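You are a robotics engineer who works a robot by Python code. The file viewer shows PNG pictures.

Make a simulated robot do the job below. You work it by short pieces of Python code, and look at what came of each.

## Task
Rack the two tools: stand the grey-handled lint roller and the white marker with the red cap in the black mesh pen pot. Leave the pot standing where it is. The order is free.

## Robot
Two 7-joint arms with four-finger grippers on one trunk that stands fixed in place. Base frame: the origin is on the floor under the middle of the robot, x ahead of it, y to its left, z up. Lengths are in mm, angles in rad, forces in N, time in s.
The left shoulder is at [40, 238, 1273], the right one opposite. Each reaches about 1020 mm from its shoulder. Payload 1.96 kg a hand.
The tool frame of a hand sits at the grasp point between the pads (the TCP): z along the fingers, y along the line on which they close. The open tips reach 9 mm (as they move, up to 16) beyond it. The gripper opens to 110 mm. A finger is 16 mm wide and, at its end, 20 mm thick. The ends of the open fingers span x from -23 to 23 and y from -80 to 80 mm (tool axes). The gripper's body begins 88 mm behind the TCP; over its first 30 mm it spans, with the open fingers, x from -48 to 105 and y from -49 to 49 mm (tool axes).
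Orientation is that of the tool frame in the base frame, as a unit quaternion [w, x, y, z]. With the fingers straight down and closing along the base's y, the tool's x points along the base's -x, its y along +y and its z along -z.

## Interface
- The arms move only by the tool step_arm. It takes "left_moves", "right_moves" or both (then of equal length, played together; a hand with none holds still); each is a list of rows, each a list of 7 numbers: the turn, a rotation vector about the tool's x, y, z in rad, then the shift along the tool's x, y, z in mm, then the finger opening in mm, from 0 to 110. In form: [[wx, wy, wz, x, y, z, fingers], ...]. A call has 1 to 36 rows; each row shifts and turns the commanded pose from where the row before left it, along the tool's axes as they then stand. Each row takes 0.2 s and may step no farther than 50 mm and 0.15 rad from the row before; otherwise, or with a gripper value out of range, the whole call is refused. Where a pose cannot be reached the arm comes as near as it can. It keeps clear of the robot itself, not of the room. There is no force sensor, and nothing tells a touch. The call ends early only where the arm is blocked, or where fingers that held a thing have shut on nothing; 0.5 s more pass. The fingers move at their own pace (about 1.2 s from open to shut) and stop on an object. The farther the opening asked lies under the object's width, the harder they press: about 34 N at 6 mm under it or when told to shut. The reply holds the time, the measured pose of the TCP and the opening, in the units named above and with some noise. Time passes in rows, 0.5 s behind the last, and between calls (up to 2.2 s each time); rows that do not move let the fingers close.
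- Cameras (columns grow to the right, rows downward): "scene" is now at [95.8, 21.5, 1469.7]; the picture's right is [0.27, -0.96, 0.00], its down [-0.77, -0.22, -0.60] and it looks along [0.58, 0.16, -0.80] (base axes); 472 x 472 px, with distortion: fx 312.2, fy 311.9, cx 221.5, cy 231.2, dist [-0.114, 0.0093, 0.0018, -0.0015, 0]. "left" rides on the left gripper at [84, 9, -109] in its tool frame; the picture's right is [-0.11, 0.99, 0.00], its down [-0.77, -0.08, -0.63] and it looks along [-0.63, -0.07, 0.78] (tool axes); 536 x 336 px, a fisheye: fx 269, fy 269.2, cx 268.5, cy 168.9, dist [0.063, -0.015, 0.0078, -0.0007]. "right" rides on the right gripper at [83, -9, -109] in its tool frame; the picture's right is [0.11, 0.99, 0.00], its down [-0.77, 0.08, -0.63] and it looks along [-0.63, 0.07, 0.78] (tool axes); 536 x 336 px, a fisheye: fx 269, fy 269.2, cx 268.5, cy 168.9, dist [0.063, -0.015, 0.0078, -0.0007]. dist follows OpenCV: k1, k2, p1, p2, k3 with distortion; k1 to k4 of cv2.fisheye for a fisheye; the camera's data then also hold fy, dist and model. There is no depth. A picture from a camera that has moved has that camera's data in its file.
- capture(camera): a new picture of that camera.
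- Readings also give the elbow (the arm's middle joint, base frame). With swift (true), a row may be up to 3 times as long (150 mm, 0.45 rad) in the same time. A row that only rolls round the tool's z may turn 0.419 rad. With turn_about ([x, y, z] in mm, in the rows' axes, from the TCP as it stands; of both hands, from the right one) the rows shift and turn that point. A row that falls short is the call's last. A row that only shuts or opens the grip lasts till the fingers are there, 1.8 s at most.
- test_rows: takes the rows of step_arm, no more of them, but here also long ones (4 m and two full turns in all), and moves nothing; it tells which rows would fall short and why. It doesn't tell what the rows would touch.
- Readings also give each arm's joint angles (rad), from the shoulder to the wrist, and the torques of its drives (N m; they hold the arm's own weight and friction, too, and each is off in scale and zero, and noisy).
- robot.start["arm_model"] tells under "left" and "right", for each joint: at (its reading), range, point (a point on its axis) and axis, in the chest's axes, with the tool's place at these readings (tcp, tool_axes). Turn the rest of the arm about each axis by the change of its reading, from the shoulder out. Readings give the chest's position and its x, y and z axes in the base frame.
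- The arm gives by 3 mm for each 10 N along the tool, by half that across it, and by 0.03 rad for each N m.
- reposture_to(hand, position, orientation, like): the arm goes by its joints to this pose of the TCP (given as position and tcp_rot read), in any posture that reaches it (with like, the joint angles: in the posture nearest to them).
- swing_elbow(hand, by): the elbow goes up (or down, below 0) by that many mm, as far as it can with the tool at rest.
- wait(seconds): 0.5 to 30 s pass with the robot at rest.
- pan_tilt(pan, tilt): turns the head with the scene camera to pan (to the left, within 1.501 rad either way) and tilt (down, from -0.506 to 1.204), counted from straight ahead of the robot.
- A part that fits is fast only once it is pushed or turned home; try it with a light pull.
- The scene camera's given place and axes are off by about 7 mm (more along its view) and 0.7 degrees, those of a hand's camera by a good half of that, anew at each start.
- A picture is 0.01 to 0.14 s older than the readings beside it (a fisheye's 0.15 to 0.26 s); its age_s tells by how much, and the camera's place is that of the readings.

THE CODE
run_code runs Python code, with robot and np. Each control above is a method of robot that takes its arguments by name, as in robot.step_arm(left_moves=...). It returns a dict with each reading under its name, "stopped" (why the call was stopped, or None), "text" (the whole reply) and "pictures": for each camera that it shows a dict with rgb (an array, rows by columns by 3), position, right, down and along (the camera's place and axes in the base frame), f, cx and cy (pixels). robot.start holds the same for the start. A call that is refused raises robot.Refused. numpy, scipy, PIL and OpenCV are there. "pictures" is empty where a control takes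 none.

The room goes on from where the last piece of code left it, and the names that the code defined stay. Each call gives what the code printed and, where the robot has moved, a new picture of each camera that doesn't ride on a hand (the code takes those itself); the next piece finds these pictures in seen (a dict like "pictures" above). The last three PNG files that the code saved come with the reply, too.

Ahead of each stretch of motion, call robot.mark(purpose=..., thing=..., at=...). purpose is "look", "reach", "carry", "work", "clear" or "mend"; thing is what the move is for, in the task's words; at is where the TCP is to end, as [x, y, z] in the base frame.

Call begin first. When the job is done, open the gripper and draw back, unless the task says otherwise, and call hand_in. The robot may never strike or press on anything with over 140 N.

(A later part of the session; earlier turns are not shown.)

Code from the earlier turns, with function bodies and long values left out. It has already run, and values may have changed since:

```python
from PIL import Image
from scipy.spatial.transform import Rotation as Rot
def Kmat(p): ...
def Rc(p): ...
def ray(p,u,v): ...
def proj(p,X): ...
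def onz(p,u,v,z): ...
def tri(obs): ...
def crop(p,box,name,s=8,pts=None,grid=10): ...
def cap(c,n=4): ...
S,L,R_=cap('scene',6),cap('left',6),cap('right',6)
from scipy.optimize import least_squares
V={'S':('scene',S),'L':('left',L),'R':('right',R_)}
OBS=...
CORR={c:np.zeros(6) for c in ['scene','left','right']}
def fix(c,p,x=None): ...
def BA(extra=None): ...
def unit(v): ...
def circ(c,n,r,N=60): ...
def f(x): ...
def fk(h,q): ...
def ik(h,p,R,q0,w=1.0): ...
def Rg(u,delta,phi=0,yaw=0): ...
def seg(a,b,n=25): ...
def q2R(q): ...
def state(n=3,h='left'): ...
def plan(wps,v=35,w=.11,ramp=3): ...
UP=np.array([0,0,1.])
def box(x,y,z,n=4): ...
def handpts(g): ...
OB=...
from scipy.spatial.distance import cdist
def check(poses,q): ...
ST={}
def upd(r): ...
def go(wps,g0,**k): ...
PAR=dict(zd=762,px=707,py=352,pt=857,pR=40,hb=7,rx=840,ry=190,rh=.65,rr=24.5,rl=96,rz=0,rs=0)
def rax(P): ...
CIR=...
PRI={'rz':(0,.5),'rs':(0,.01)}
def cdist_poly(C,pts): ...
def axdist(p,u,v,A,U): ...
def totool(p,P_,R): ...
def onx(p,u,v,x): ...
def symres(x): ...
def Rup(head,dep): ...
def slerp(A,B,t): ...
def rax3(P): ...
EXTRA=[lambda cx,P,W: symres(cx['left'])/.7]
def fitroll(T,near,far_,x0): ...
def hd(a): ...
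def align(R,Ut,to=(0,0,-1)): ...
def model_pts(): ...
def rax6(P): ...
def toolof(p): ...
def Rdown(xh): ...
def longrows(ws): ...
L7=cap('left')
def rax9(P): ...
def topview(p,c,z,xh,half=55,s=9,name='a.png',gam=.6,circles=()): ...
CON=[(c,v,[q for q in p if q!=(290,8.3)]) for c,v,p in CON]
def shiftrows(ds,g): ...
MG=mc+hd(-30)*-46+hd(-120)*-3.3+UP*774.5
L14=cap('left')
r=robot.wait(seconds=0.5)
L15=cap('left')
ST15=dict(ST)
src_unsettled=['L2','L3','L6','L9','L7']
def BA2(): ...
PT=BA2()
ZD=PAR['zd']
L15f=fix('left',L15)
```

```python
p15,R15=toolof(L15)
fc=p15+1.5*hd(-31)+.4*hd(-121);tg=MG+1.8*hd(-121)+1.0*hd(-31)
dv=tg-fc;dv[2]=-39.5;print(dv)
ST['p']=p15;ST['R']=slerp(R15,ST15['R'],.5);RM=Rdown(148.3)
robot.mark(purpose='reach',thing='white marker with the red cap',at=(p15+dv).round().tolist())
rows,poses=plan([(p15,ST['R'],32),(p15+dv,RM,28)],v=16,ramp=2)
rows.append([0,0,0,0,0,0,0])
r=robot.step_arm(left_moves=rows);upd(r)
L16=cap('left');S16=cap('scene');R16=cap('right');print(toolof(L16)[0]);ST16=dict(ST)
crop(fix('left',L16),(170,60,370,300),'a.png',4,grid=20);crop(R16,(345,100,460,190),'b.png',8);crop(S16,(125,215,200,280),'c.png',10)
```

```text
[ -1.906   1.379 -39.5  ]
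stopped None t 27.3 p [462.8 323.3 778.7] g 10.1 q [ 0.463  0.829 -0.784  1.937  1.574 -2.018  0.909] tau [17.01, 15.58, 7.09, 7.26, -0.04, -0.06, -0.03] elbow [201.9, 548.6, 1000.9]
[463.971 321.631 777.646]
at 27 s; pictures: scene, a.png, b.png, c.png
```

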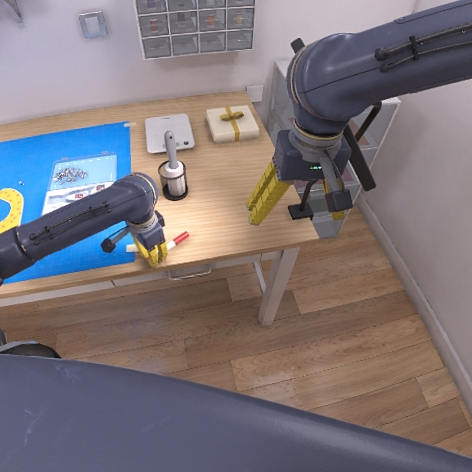

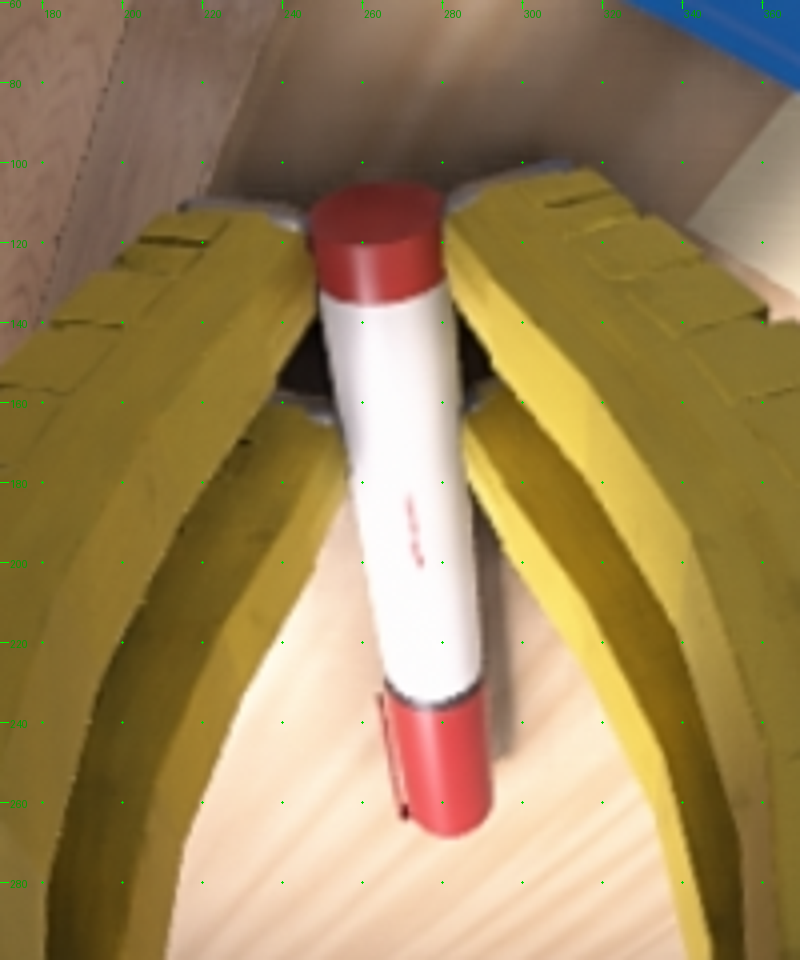

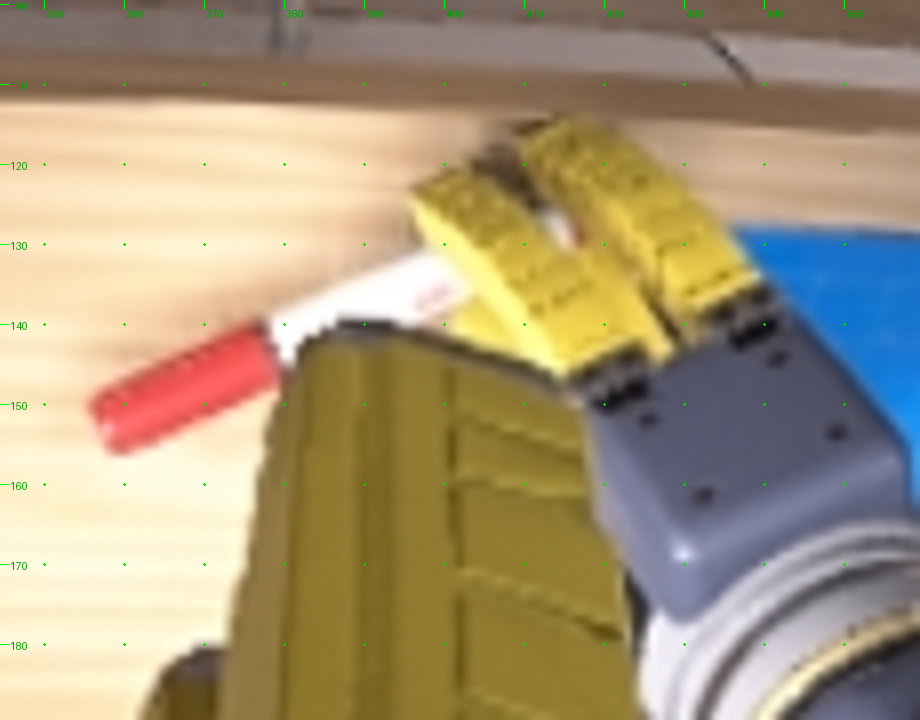

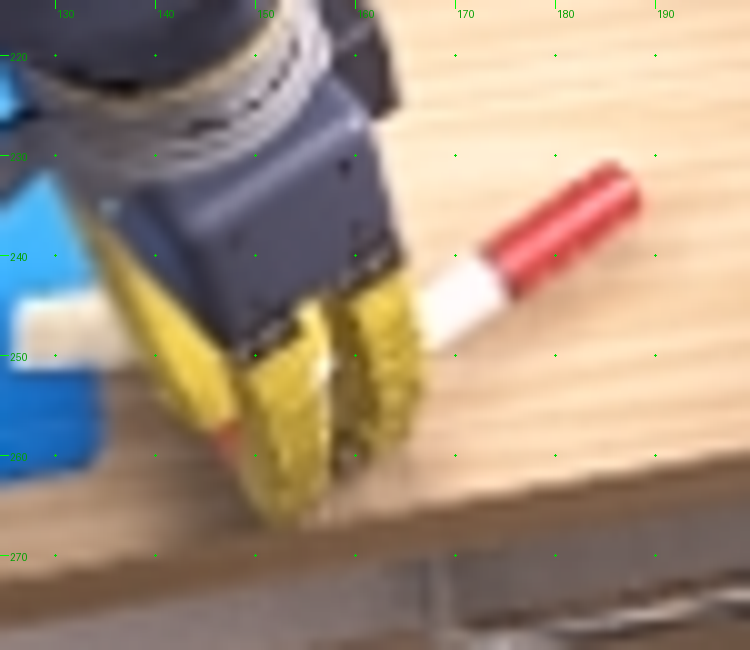

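```python
r=robot.wait(seconds=0.5);upd(r)
L17=cap('left');print(toolof(L17)[0]);ST17=dict(ST)
crop(fix('left',L17),(220,90,320,280),'a.png',6);crop(fix('left',L16),(220,90,320,280),'b.png',6)
```

```text
stopped None t 27.8 p [462.8 323.3 778.8] g 9.7 q [ 0.463  0.829 -0.784  1.937  1.574 -2.018  0.909] tau [16.4, 15.22, 7.45, 7.05, -0.08, -0.01, -0.05] elbow [200.8, 549.5, 1002.0]
[463.969 321.599 777.76 ]
at 28 s; pictures: scene, a.png, b.png
```

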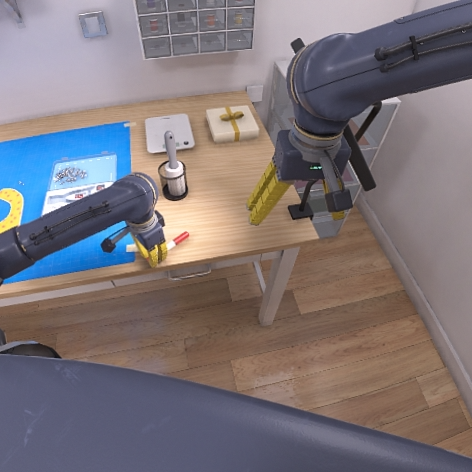

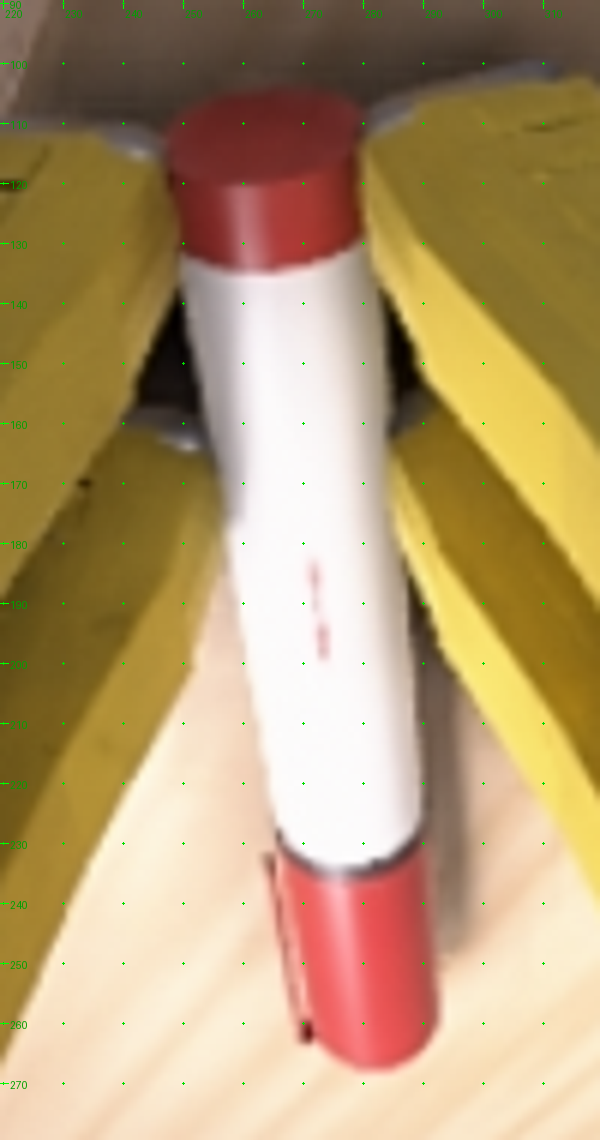

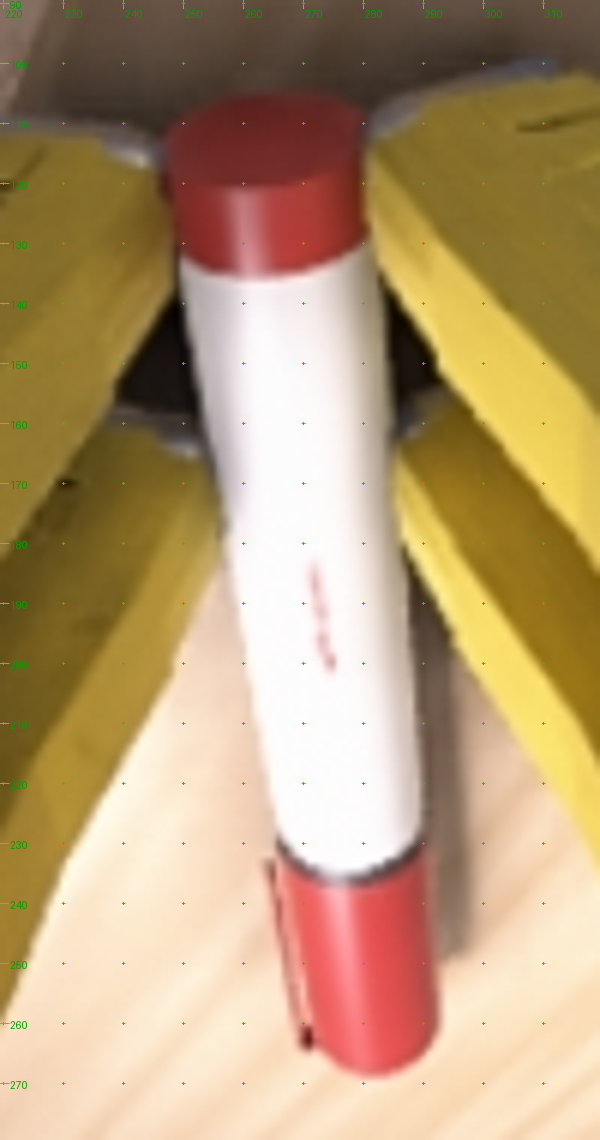

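```python
p17,R17=toolof(L17);T=totool(fix('left',L17),p17,R17)
def fitmarker(T,tail,joint,end,x0=[20,0,10,-1,0,0]):
    def f(x):
        U=unit(x[3:]);A=x[:3]
        return np.r_[cdist_poly(proj(T,circ(A,U,8.2,60)),tail),cdist_poly(proj(T,circ(A+88.5*U,U,8.5,60)),joint),cdist_poly(proj(T,circ(A+133.5*U,U,7.8,60)),end),np.linalg.norm(x[3:])-1]
    s=least_squares(f,x0);print(s.fun.round(1));return s.x[:3],unit(s.x[3:])
Am,Um=fitmarker(T,[(247,113),(264,104),(280,110),(263,120)],[(266,230),(277,235),(289.5,229)],[(282,267.8),(273,264),(292.5,260)]);print(Am,Um)
print(R17.T@(onz(fix('left',L17),263.5,112,ZD+8.4)-p17))
Am=np.array([19,0,10.]);Um=np.array([-1.,0,0]);Em=Am+136*Um
PC=np.array([PAR['px'],PAR['py'],0]);GAP=PC-26.8*hd(-45)
RE=Rup(-45,0);E=GAP+UP*875-RE@Em;print(E)
ST['p']=p17-UP*2;ST['R']=slerp(R17,ST17['R'],.5);G1=ST['p'].copy();RG1=ST['R'].copy()
wps=[(G1+[3,2,50],slerp(RG1,RE,.03),0),(np.array([540,365,925.]),slerp(RG1,RE,.5),0),(E+[-35,15,3],slerp(RG1,RE,.93),0),(E,RE,0)]
rows,poses=plan([(G1,RG1,0)]+wps,v=34,w=.135)
rows2,poses2=plan([(E,RE,0),(E-UP*105,RE,0)],v=50,ramp=1)
print(len(rows),robot.test_rows(left_moves=rows+rows2)['text'])
MPt=seg(Am,Em,12)
for p,R,g in poses[::2]:
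    X=MPt@R.T+p;print(p.round(),(p+R@Em).round(),int(cdist(X,OB['pot'][0]).min()),int(cdist(X,OB['roller'][0]).min()))
_=check((poses+poses2)[::2],ST['q'])
```

```text
[-0.1  0.3 -0.   0.4  0.5 -0.8  0.2 -0.   0.8  0.9 -0. ]
[19.011 -0.255 10.956] [-1.    -0.008 -0.003]
[19.313 -0.146  9.883]
[685.464 381.731 992.   ]
26 every row is in reach
[464. 322. 776.] [564. 260. 766.] 137 203
[465. 322. 802.] [566. 263. 792.] 132 188
[473. 328. 851.] [581. 283. 838.] 110 155
[486. 336. 875.] [598. 309. 854.] 83 128
[499. 344. 890.] [611. 334. 859.] 63 109
[513. 352. 903.] [622. 357. 858.] 50 98
[528. 360. 915.] [629. 377. 857.] 46 95
[545. 367. 930.] [634. 392. 858.] 46 96
[563. 375. 949.] [638. 404. 863.] 49 99
[583. 384. 967.] [642. 412. 870.] 51 100
[606. 391. 983.] [648. 413. 876.] 50 96
[633. 396. 993.] [659. 408. 879.] 41 84
[666. 392. 994.] [678. 391. 877.] 21 58
[685. 382. 992.] [693. 375. 875.] 20 37
[464. 322. 776.] e0.0 [ 0.46  0.82 -0.78  1.93  1.57 -2.01  0.9 ] elb [202. 547. 999.] {'panel': (380, 344), 'post': (376, 391), 'pot': (134, 168), 'rhand': (217, 197), 'roller': (167, 190)} desk 0
[465. 322. 802.] e0.0 [ 0.51  0.85 -0.79  1.96  1.66 -2.05  0.97] elb [ 210.  556. 1015.] {'panel': (365, 333), 'post': (375, 396), 'pot': (135, 174), 'rhand': (204, 197), 'roller': (165, 186)} desk 26
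[473. 328. 851.] e0.0 [ 0.61  0.91 -0.78  1.92  1.91 -2.04  1.07] elb [ 224.  574. 1049.] {'panel': (344, 334), 'post': (378, 413), 'pot': (141, 179), 'rhand': (213, 227), 'roller': (155, 165)} desk 71
[486. 336. 875.] e0.0 [ 0.64  0.94 -0.74  1.81  2.11 -1.99  1.12] elb [ 227.  582. 1064.] {'panel': (352, 361), 'post': (389, 434), 'pot': (144, 174), 'rhand': (245, 260), 'roller': (151, 147)} desk 90
[499. 344. 890.] e0.0 [ 0.65  0.95 -0.71  1.68  2.27 -1.94  1.15] elb [ 225.  587. 1071.] {'panel': (375, 394), 'post': (404, 455), 'pot': (146, 169), 'rhand': (261, 296), 'roller': (134, 139)} desk 101
[513. 352. 903.] e0.0 [ 0.64  0.96 -0.68  1.56  2.42 -1.89  1.19] elb [ 223.  589. 1072.] {'panel': (401, 418), 'post': (405, 478), 'pot': (140, 167), 'rhand': (283, 329), 'roller': (114, 139)} desk 109
[528. 360. 915.] e0.0 [ 0.63  0.96 -0.65  1.45  2.55 -1.84  1.24] elb [ 219.  590. 1071.] {'panel': (410, 442), 'post': (407, 499), 'pot': (125, 169), 'rhand': (291, 335), 'roller': (104, 146)} desk 119
[545. 367. 930.] e0.0 [ 0.6   0.97 -0.62  1.38  2.67 -1.76  1.3 ] elb [ 213.  592. 1068.] {'panel': (417, 462), 'post': (412, 517), 'pot': (115, 174), 'rhand': (297, 335), 'roller': (110, 157)} desk 133
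[563. 375. 949.] e0.0 [ 0.56  0.97 -0.58  1.33  2.77 -1.66  1.38] elb [ 204.  594. 1065.] {'panel': (405, 477), 'post': (420, 533), 'pot': (111, 183), 'rhand': (309, 335), 'roller': (108, 169)} desk 149
[583. 384. 967.] e0.0 [ 0.5   0.96 -0.48  1.33  2.81 -1.54  1.48] elb [ 192.  593. 1053.] {'panel': (396, 480), 'post': (429, 544), 'pot': (113, 190), 'rhand': (316, 335), 'roller': (91, 177)} desk 157
[606. 391. 983.] e0.0 [ 0.43  0.95 -0.4   1.35  2.81 -1.36  1.58] elb [ 180.  589. 1041.] {'panel': (390, 480), 'post': (432, 548), 'pot': (116, 192), 'rhand': (324, 335), 'roller': (74, 180)} desk 168
[633. 396. 993.] e0.0 [ 0.39  0.93 -0.37  1.39  2.8  -1.13  1.65] elb [ 172.  587. 1032.] {'panel': (385, 480), 'post': (425, 541), 'pot': (116, 186), 'rhand': (339, 335), 'roller': (58, 173)} desk 177
[666. 392. 994.] e0.0 [ 0.38  0.9  -0.39  1.43  2.75 -0.86  1.71] elb [ 174.  578. 1021.] {'panel': (367, 468), 'post': (410, 518), 'pot': (111, 164), 'rhand': (354, 335), 'roller': (37, 150)} desk 183
[685. 382. 992.] e0.0 [ 0.4   0.88 -0.41  1.44  2.71 -0.73  1.75] elb [ 181.  570. 1015.] {'panel': (354, 451), 'post': (396, 498), 'pot': (110, 146), 'rhand': (347, 335), 'roller': (16, 130)} desk 184
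[685. 382. 961.] e0.0 [ 0.38  0.83 -0.4   1.38  2.72 -0.78  1.7 ] elb [182. 557. 998.] {'panel': (372, 466), 'post': (390, 493), 'pot': (79, 127), 'rhand': (351, 335), 'roller': (16, 130)} desk 153
[685. 382. 887.] e0.0 [ 0.36  0.72 -0.37  1.19  2.77 -0.92  1.59] elb [189. 521. 965.] {'panel': (417, 479), 'post': (387, 488), 'pot': (5, 97), 'rhand': (371, 335), 'roller': (16, 130)} desk 79
at 28 s; pictures: scene
```

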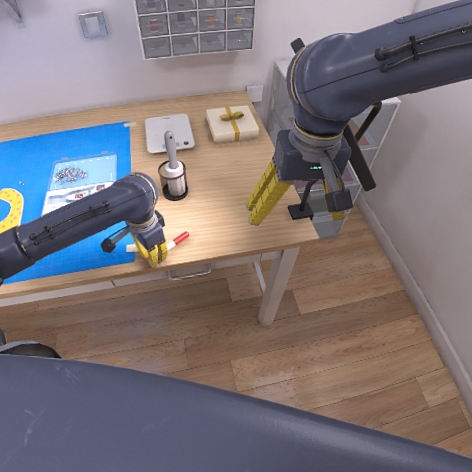

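```python
Am=np.array([19,-.2,10.5]);Em=Am+136*Um
RE=Rup(-38,0);E=GAP+UP*872-RE@Em
wps=[(G1+[3,2,50],slerp(RG1,RE,.03),0),(np.array([540,365,925.]),slerp(RG1,RE,.5),0),(E+[-35,15,5],slerp(RG1,RE,.93),0),(E,RE,0)]
rows,poses=plan([(G1,RG1,0)]+wps,v=34,w=.135);rows2,poses2=plan([(E,RE,0),(E-UP*105,RE,0)],v=50,ramp=1)
t=robot.test_rows(left_moves=rows+rows2)['text'];print(t);assert 'every row' in t
robot.mark(purpose='carry',thing='white marker with the red cap',at=E.round().tolist())
r=robot.step_arm(left_moves=rows+[[0,0,0,0,0,0,0]]);upd(r);print(E)
L18=cap('left');S18=cap('scene');R18=cap('right');ST18=dict(ST);p18,R18t=toolof(L18);print(p18)
def mpts(p,R): return np.r_[np.r_[circ(Am,Um,8.4,16),circ(Am+88.5*Um,Um,8.5,16),circ(Am+133.5*Um,Um,8,16)]@R.T+p,circ(*CIR['pb'](PAR),40),circ(*CIR['ptop'](PAR),40)]
pts=mpts(p18,R18t)
crop(fix('left',L18),(200,90,360,336),'a.png',5,pts);crop(fix('scene',S18),(125,100,205,210),'c.png',10,pts)
topview(fix('left',L18),PC,857,-45,name='b.png',circles=[(0,0,40)])
```

```text
every row is in reach
stopped None t 33.7 p [682.4 380.4 993.5] g 7.0 q [ 0.278  0.77  -0.195  1.552  2.33  -0.639  1.974] tau [18.77, 22.39, 8.74, 9.44, 0.71, 0.29, -0.09] elbow [159.1, 541.6, 973.4]
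[684.138 380.967 989.   ]
[683.083 380.402 991.295]
at 34 s; pictures: scene, a.png, c.png, b.png
```

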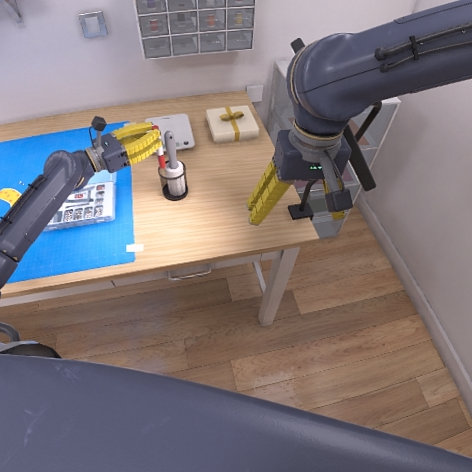

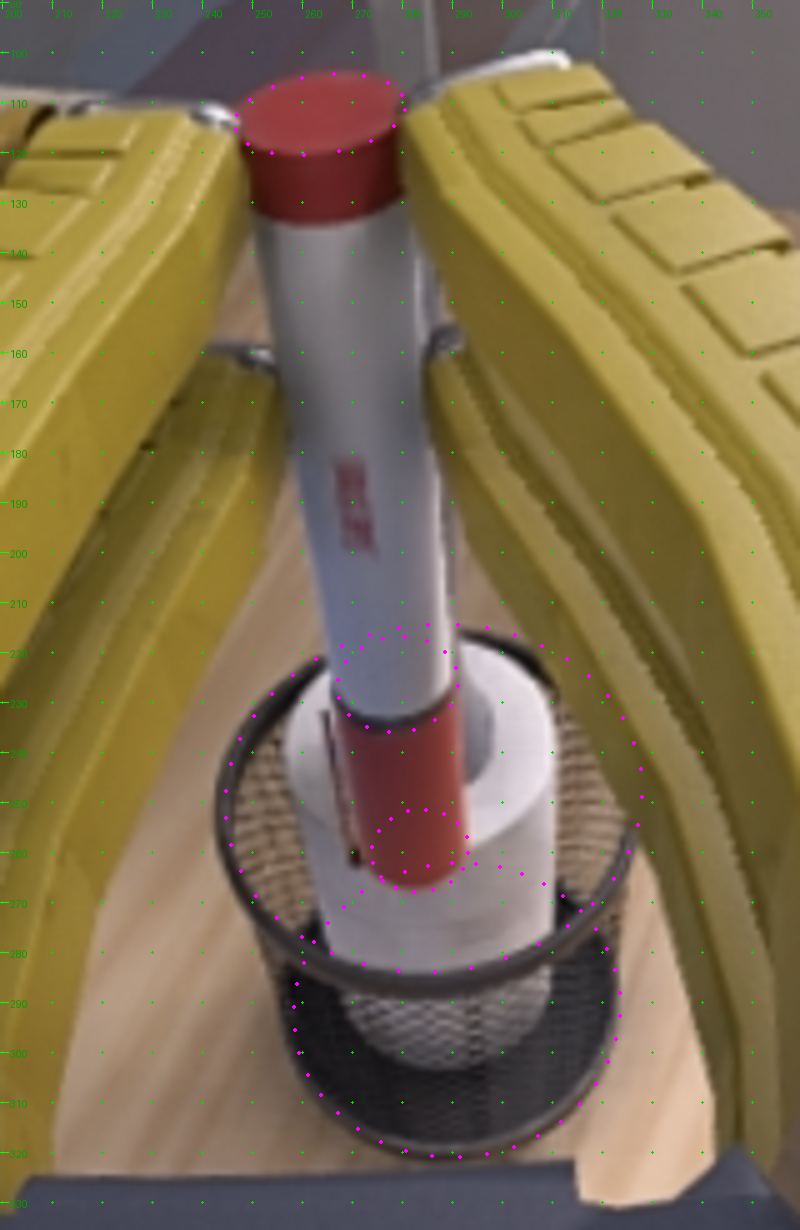

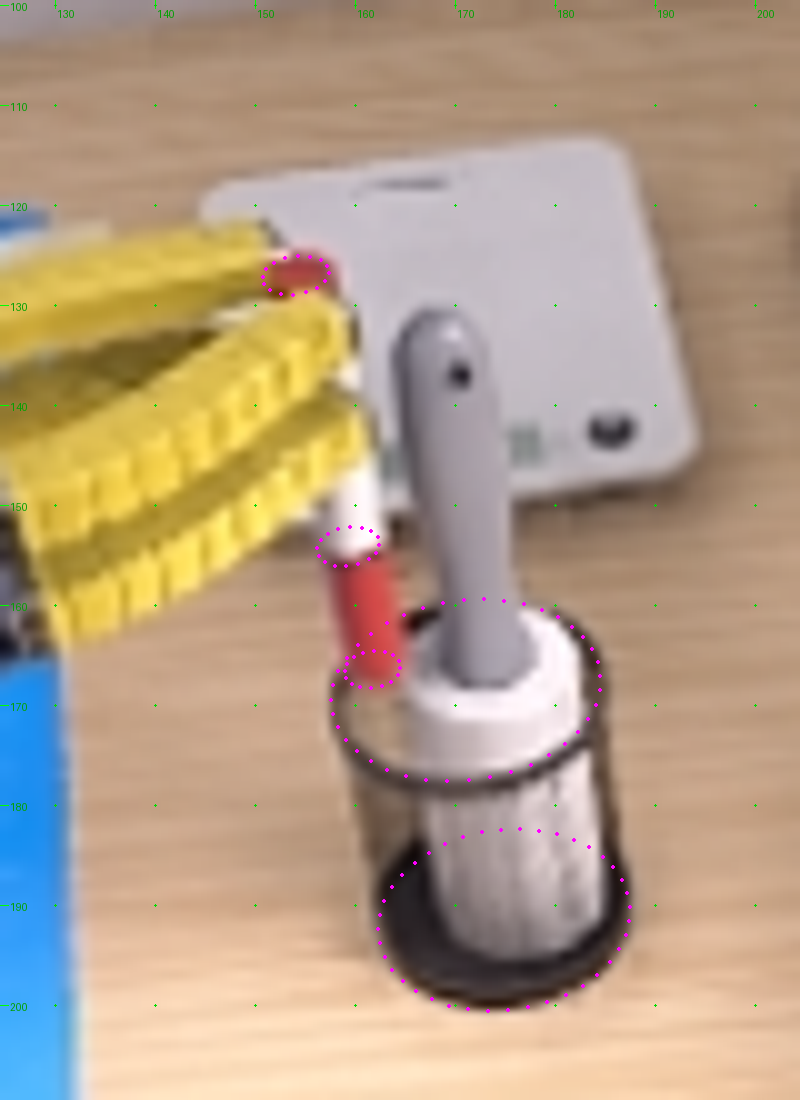

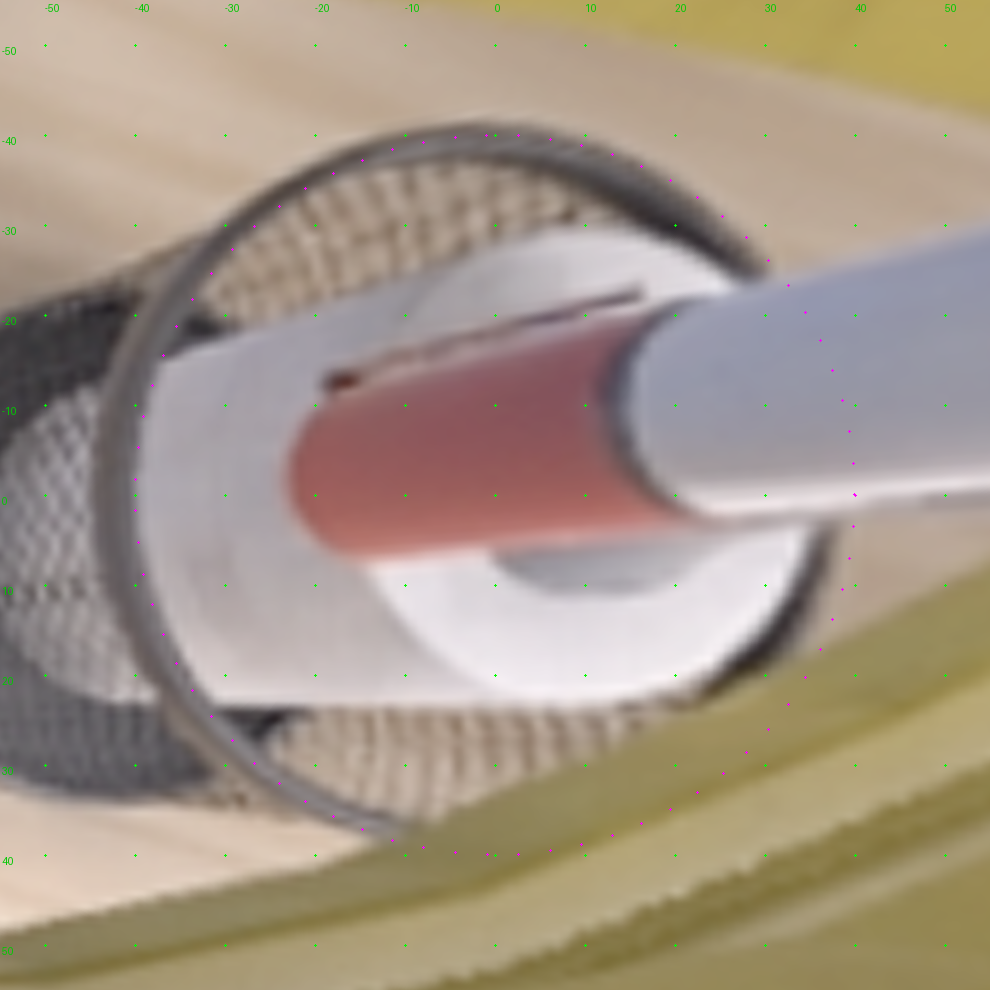

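```python
L18f=fix('left',L18)
def fitc(p,pts,z,r_):
    X=np.array([onz(p,*a,z) for a in pts])[:,:2];s=least_squares(lambda c:np.linalg.norm(X-c,axis=1)-r_,PC[:2]);print('res',s.fun.round(1));return np.r_[s.x,0]
def tv(ex,ey): return tuple(proj(L18f,PC+UP*857+ex*hd(-45)+ey*hd(-135))[0])
rimc=fitc(L18f,[tv(-39.7,-2),tv(-37.3,-14),tv(-31.5,23),tv(-22,31.5),tv(-28,-28.5),tv(-12,-37)],857,37.3)
rollc=fitc(L18f,[tv(9,23.5),tv(-7,18),tv(-14.3,8.5),tv(34.5,4),tv(26,17),tv(11,-29.8),tv(23,-25.8),tv(-3,-27)],862.5,25.7)
rollb=fitc(L18f,[(290,303.3),(275,298.5),(304,298.5),(309,290)],764,25.7)
T=totool(L18f,p18,R18t)
A2,U2=fitmarker(T,[(247.3,113),(264,104),(280.3,110),(263,120)],[(265.5,230),(277,234.7),(289.5,229)],[(282,267),(273,263.5),(292.5,259)]);print(A2,U2)
for A_,U_ in [(Am,Um),(A2,U2)]:
    tip=p18+R18t@(A_+136*U_);top=p18+R18t@A_
    print('tip',(tip-rimc)@hd(-45),(tip-rimc)@hd(-135),tip[2],'top',(top-rimc)@hd(-45),(top-rimc)@hd(-135))
for n,X in [('rim',rimc-PC),('rolltop',rollc-rimc),('rollbot',rollb-rimc)]: print(n,X@hd(-45),X@hd(-135))
print(Rot.from_matrix(R18t@RE.T).as_rotvec(),Rot.from_matrix(ST18['R']@RE.T).as_rotvec())
```

```text
res [-0.2 -0.2  0.1  0.3  0.3  0.2]
res [ 0.4  0.3 -0.2  0.   0.   0.2  0.1  0.3]
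res [-0.2 -0.1  0.6 -0.5]
[-0.2  0.2 -0.1  0.2  1.  -0.8  0.3 -0.2  0.7  1.1 -0. ]
[19.301 -0.082 10.385] [-1.    -0.01   0.004]
tip -24.24863155255486 1.9693689423424638 874.3142891696178 top -24.51326437483298 1.885050595200878
tip -23.969107674261732 0.6487549549119195 874.6236799028086 top -24.61428123952906 2.0160315615997755
rim -2.6663224512708887 -0.7214871651195772
rolltop 7.819289069934436 -1.8441622121861538
rollbot 8.531072682778934 -1.0645960628797317
[-0.002 -0.001 -0.003] [-0.002 -0.001 -0.004]
at 34 s; pictures: none, as the robot has not moved
```

```python
ST['R']=slerp(R18t,ST18['R'],.5)
dd=hd(-45)*-3.0+hd(-135)*1.5
robot.mark(purpose='carry',thing='white marker with the red cap',at=(p18+dd-UP*107).round().tolist())
r=robot.step_arm(left_moves=shiftrows([dd*.6-UP*3,dd*.4-UP*5,-UP*4,-UP*1,0*UP],0));upd(r)
L19=cap('left');S19=cap('scene');p19,R19t=toolof(L19);print(p19,p19-p18)
crop(fix('scene',S19),(140,135,200,205),'c.png',14,grid=5)
topview(fix('left',L19),PC,857,-45,name='b.png',circles=[(0,0,40)])
```

```text
stopped None t 34.9 p [678.7 382.8 978.9] g 7.0 q [ 0.258  0.749 -0.176  1.531  2.347 -0.665  1.941] tau [17.77, 21.69, 8.34, 9.88, 0.59, 0.42, -0.08] elbow [154.7, 533.7, 967.3]
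[678.62  381.563 978.018] [ -4.463   1.161 -13.277]
at 35 s; pictures: scene, c.png, b.png
```

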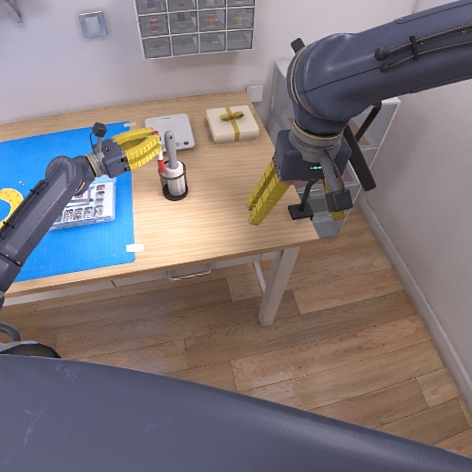

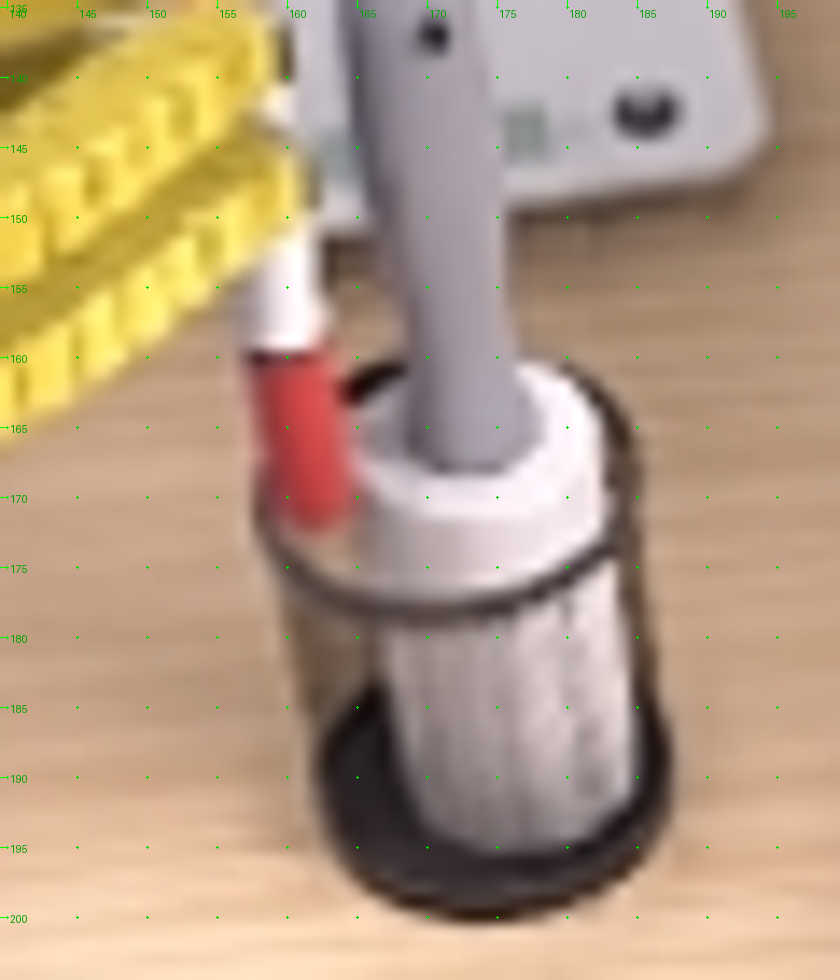

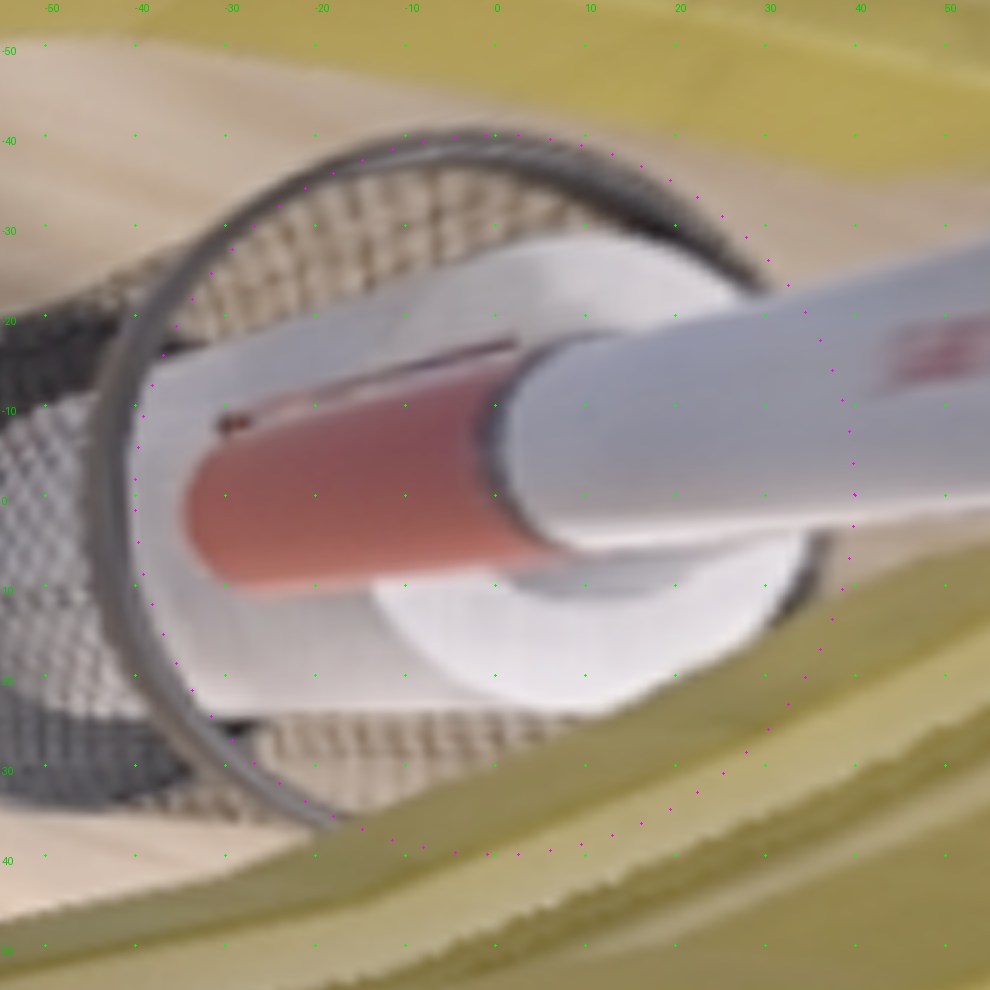

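```python
ST['R']=Rot.from_matrix([R19t,ST['R'],RE]).mean().as_matrix()
steps=[4,7,11,15,17,17,13,7,3]
r=robot.step_arm(left_moves=shiftrows([-UP*s for s in steps],0));upd(r)
L20=cap('left');S20=cap('scene');p20,R20t=toolof(L20);print(p20,p20-p19)
crop(fix('scene',S20),(125,120,205,210),'c.png',11,mpts(p20,R20t),grid=5)
crop(fix('left',L20),(0,0,536,336),'a.png',2,mpts(p20,R20t),grid=50)
```

```text
stopped None t 37.0 p [679.8 381.8 883.4] g 7.0 q [ 0.239  0.593 -0.105  1.307  2.44  -0.848  1.735] tau [17.83, 20.27, 6.57, 11.11, 0.71, 0.18, 0.0] elbow [159.9, 484.3, 922.6]
[678.492 379.818 882.065] [ -0.127  -1.745 -95.953]
at 37 s; pictures: scene, c.png, a.png
```

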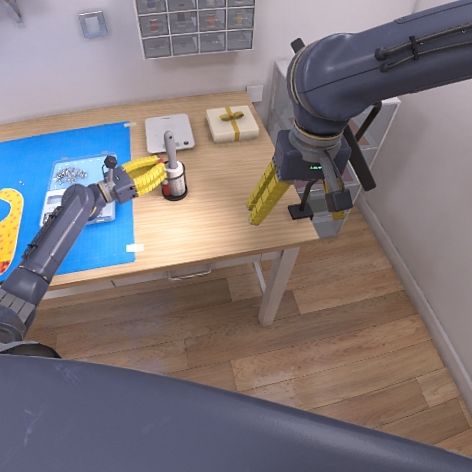

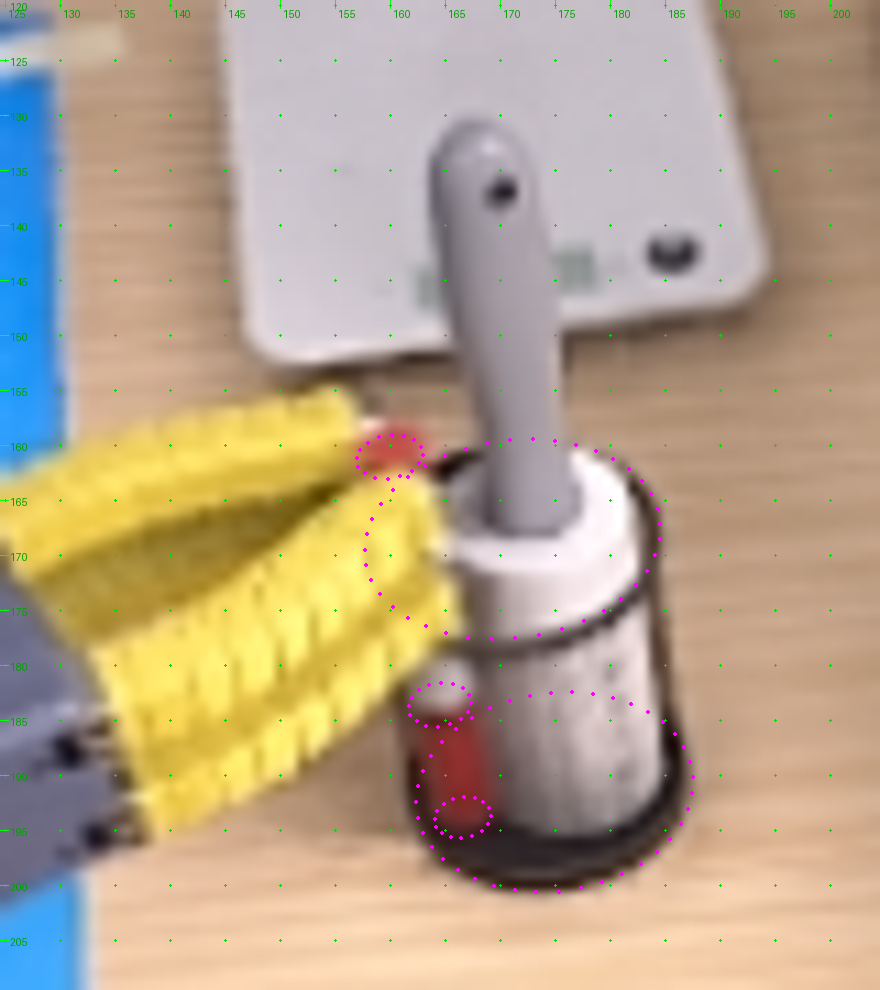

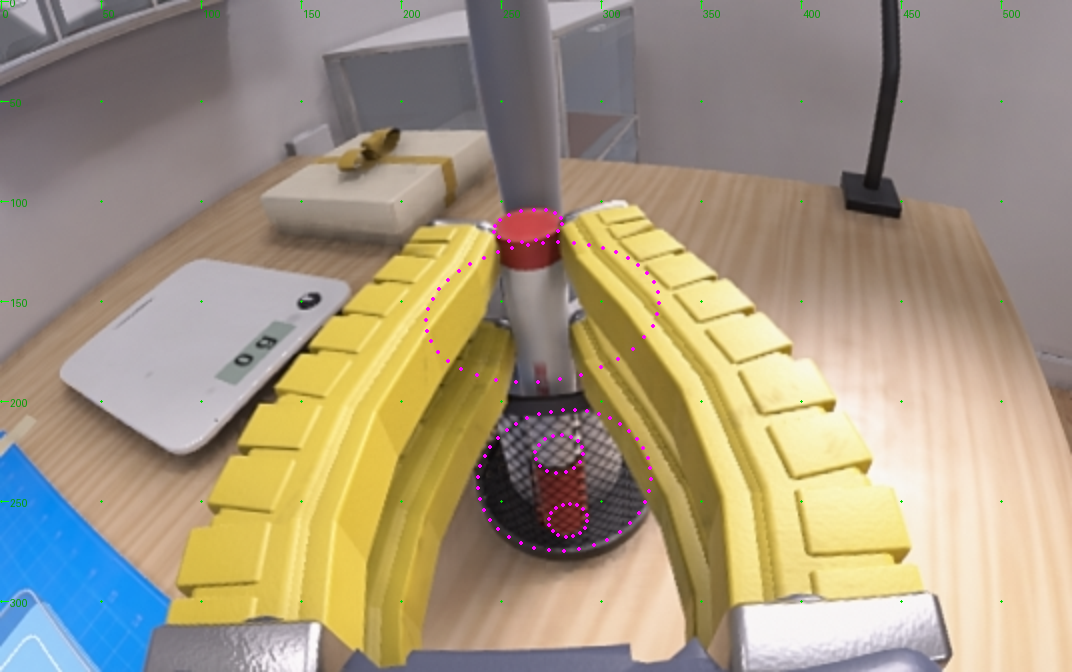

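```python
c=ST['p'].copy();Rn=ST['R'].copy();W=c-Rn[:,2]*100+UP*80
robot.mark(purpose='clear',thing='white marker with the red cap',at=W.round().tolist())
rows,poses=plan([(c,Rn,60),(c-Rn[:,2]*30+UP*14,Rn,60),(W,Rn,80)],v=28,ramp=3)
rows=[[0,0,0,0,0,0,60]]+rows
t=robot.test_rows(left_moves=rows)['text'];print(t);assert 'every row' in t
r=robot.step_arm(left_moves=rows);upd(r)
r=robot.wait(seconds=1.0);upd(r)
L21=cap('left');S21=cap('scene');R21=cap('right')
pp=np.r_[circ(*CIR['pb'](PAR),40),circ(*CIR['ptop'](PAR),40)]
crop(fix('scene',S21),(135,120,205,210),'c.png',11,pp,grid=5)
crop(fix('left',L21),(170,30,370,260),'a.png',4,grid=50)
Image.fromarray(np.vstack([R_['rgb'],R21['rgb']])).resize((804,1008)).save('b.png')
```

```text
every row is in reach
stopped None t 39.9 p [600.2 443.6 964. ] g 80.4 q [ 0.012  0.805  0.035  1.599  2.508 -0.777  1.862] tau [13.26, 26.98, 8.56, 9.19, 0.81, 0.15, -0.05] elbow [77.1, 559.8, 967.8]
stopped None t 40.9 p [600.6 443.7 963.9] g 80.4 q [ 0.014  0.806  0.033  1.597  2.508 -0.778  1.864] tau [12.93, 26.08, 8.41, 9.43, 0.71, 0.22, -0.05] elbow [77.1, 559.8, 967.8]
at 41 s; pictures: scene, c.png, a.png, b.png
```

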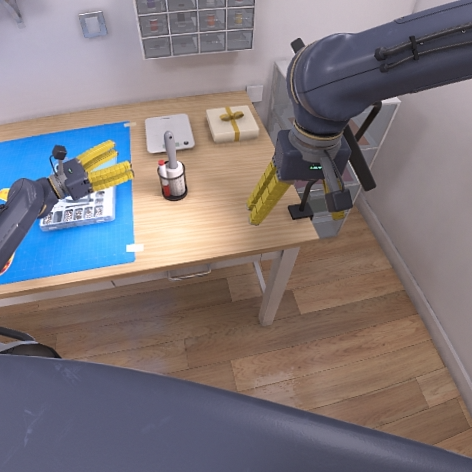

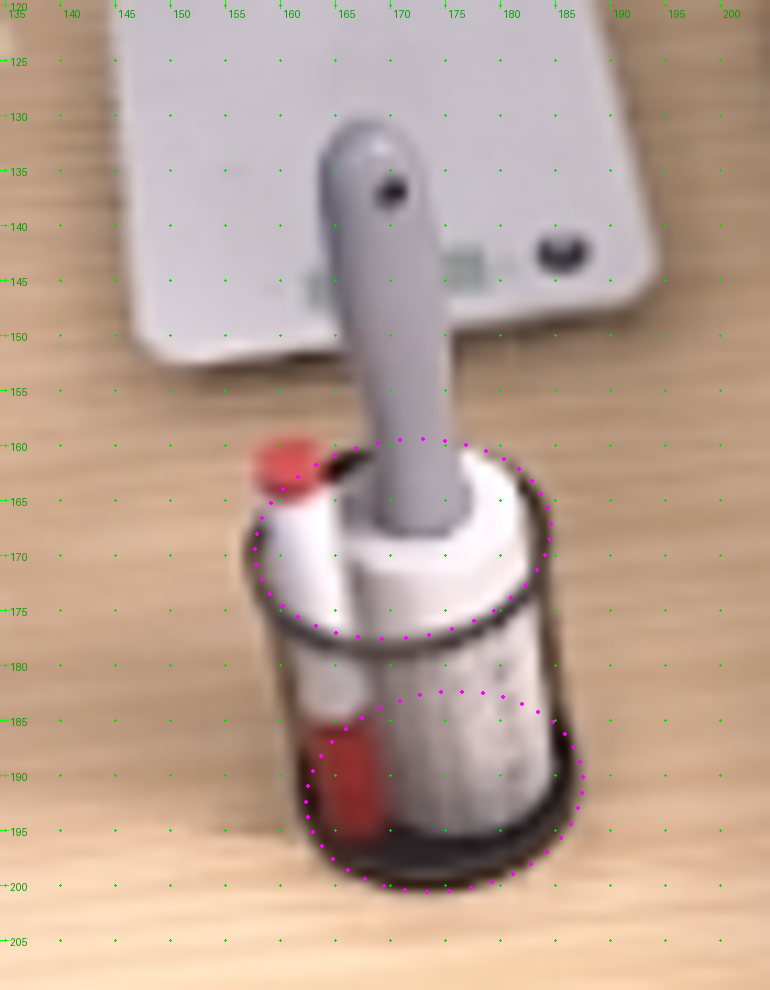

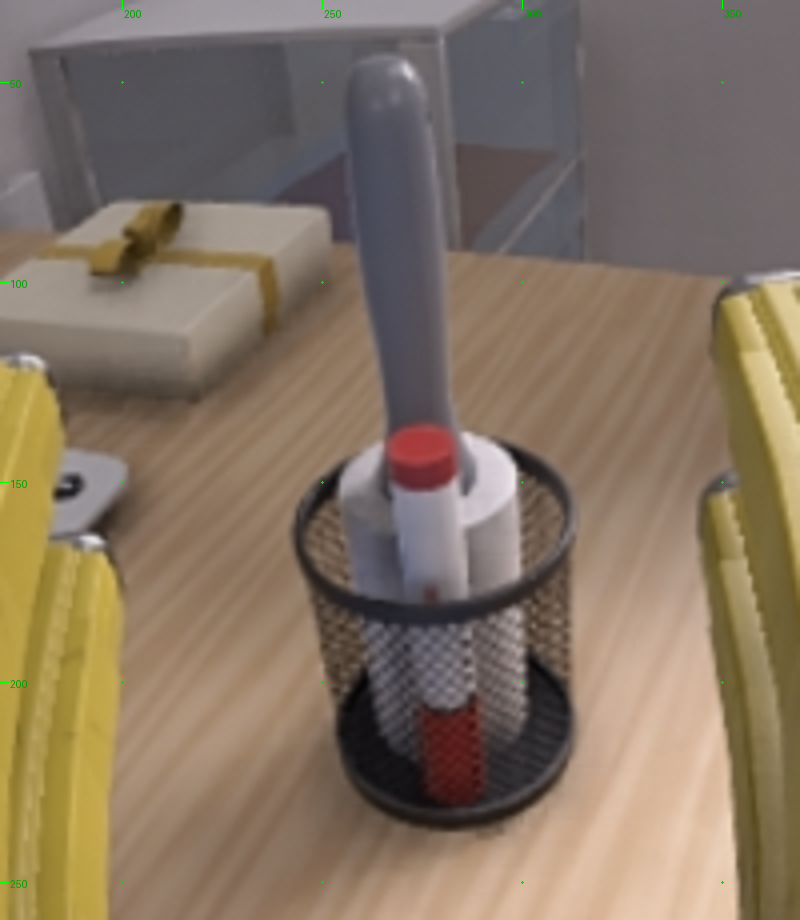

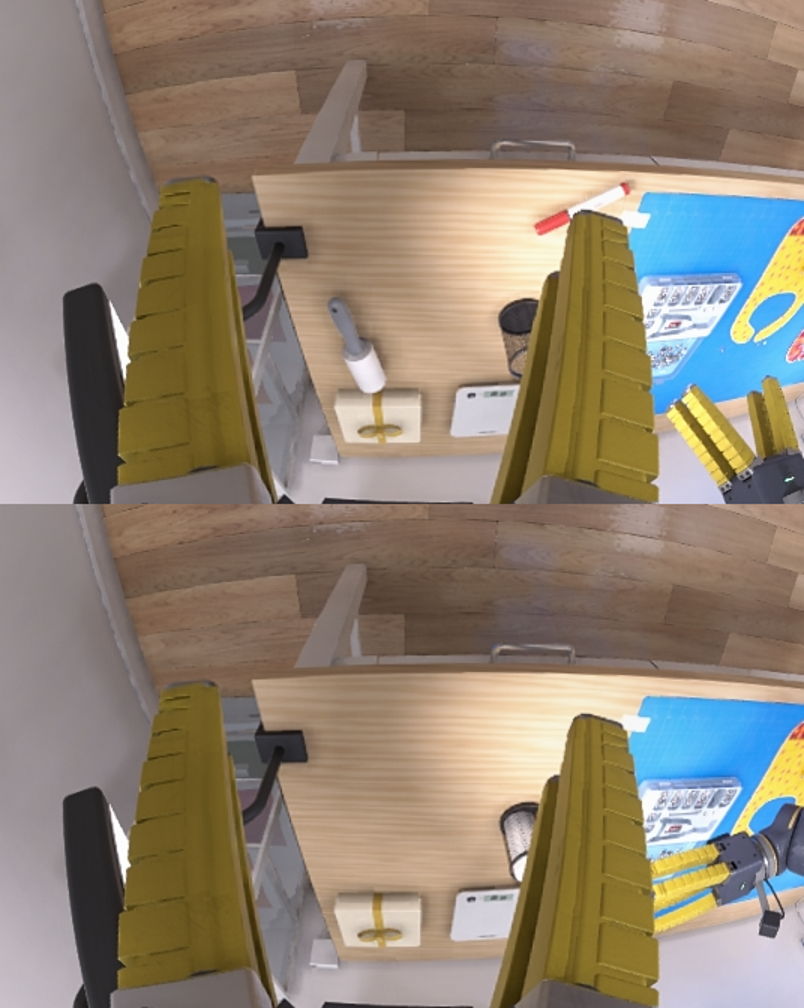

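Request:
hand_in()

```text
Handed in.
```

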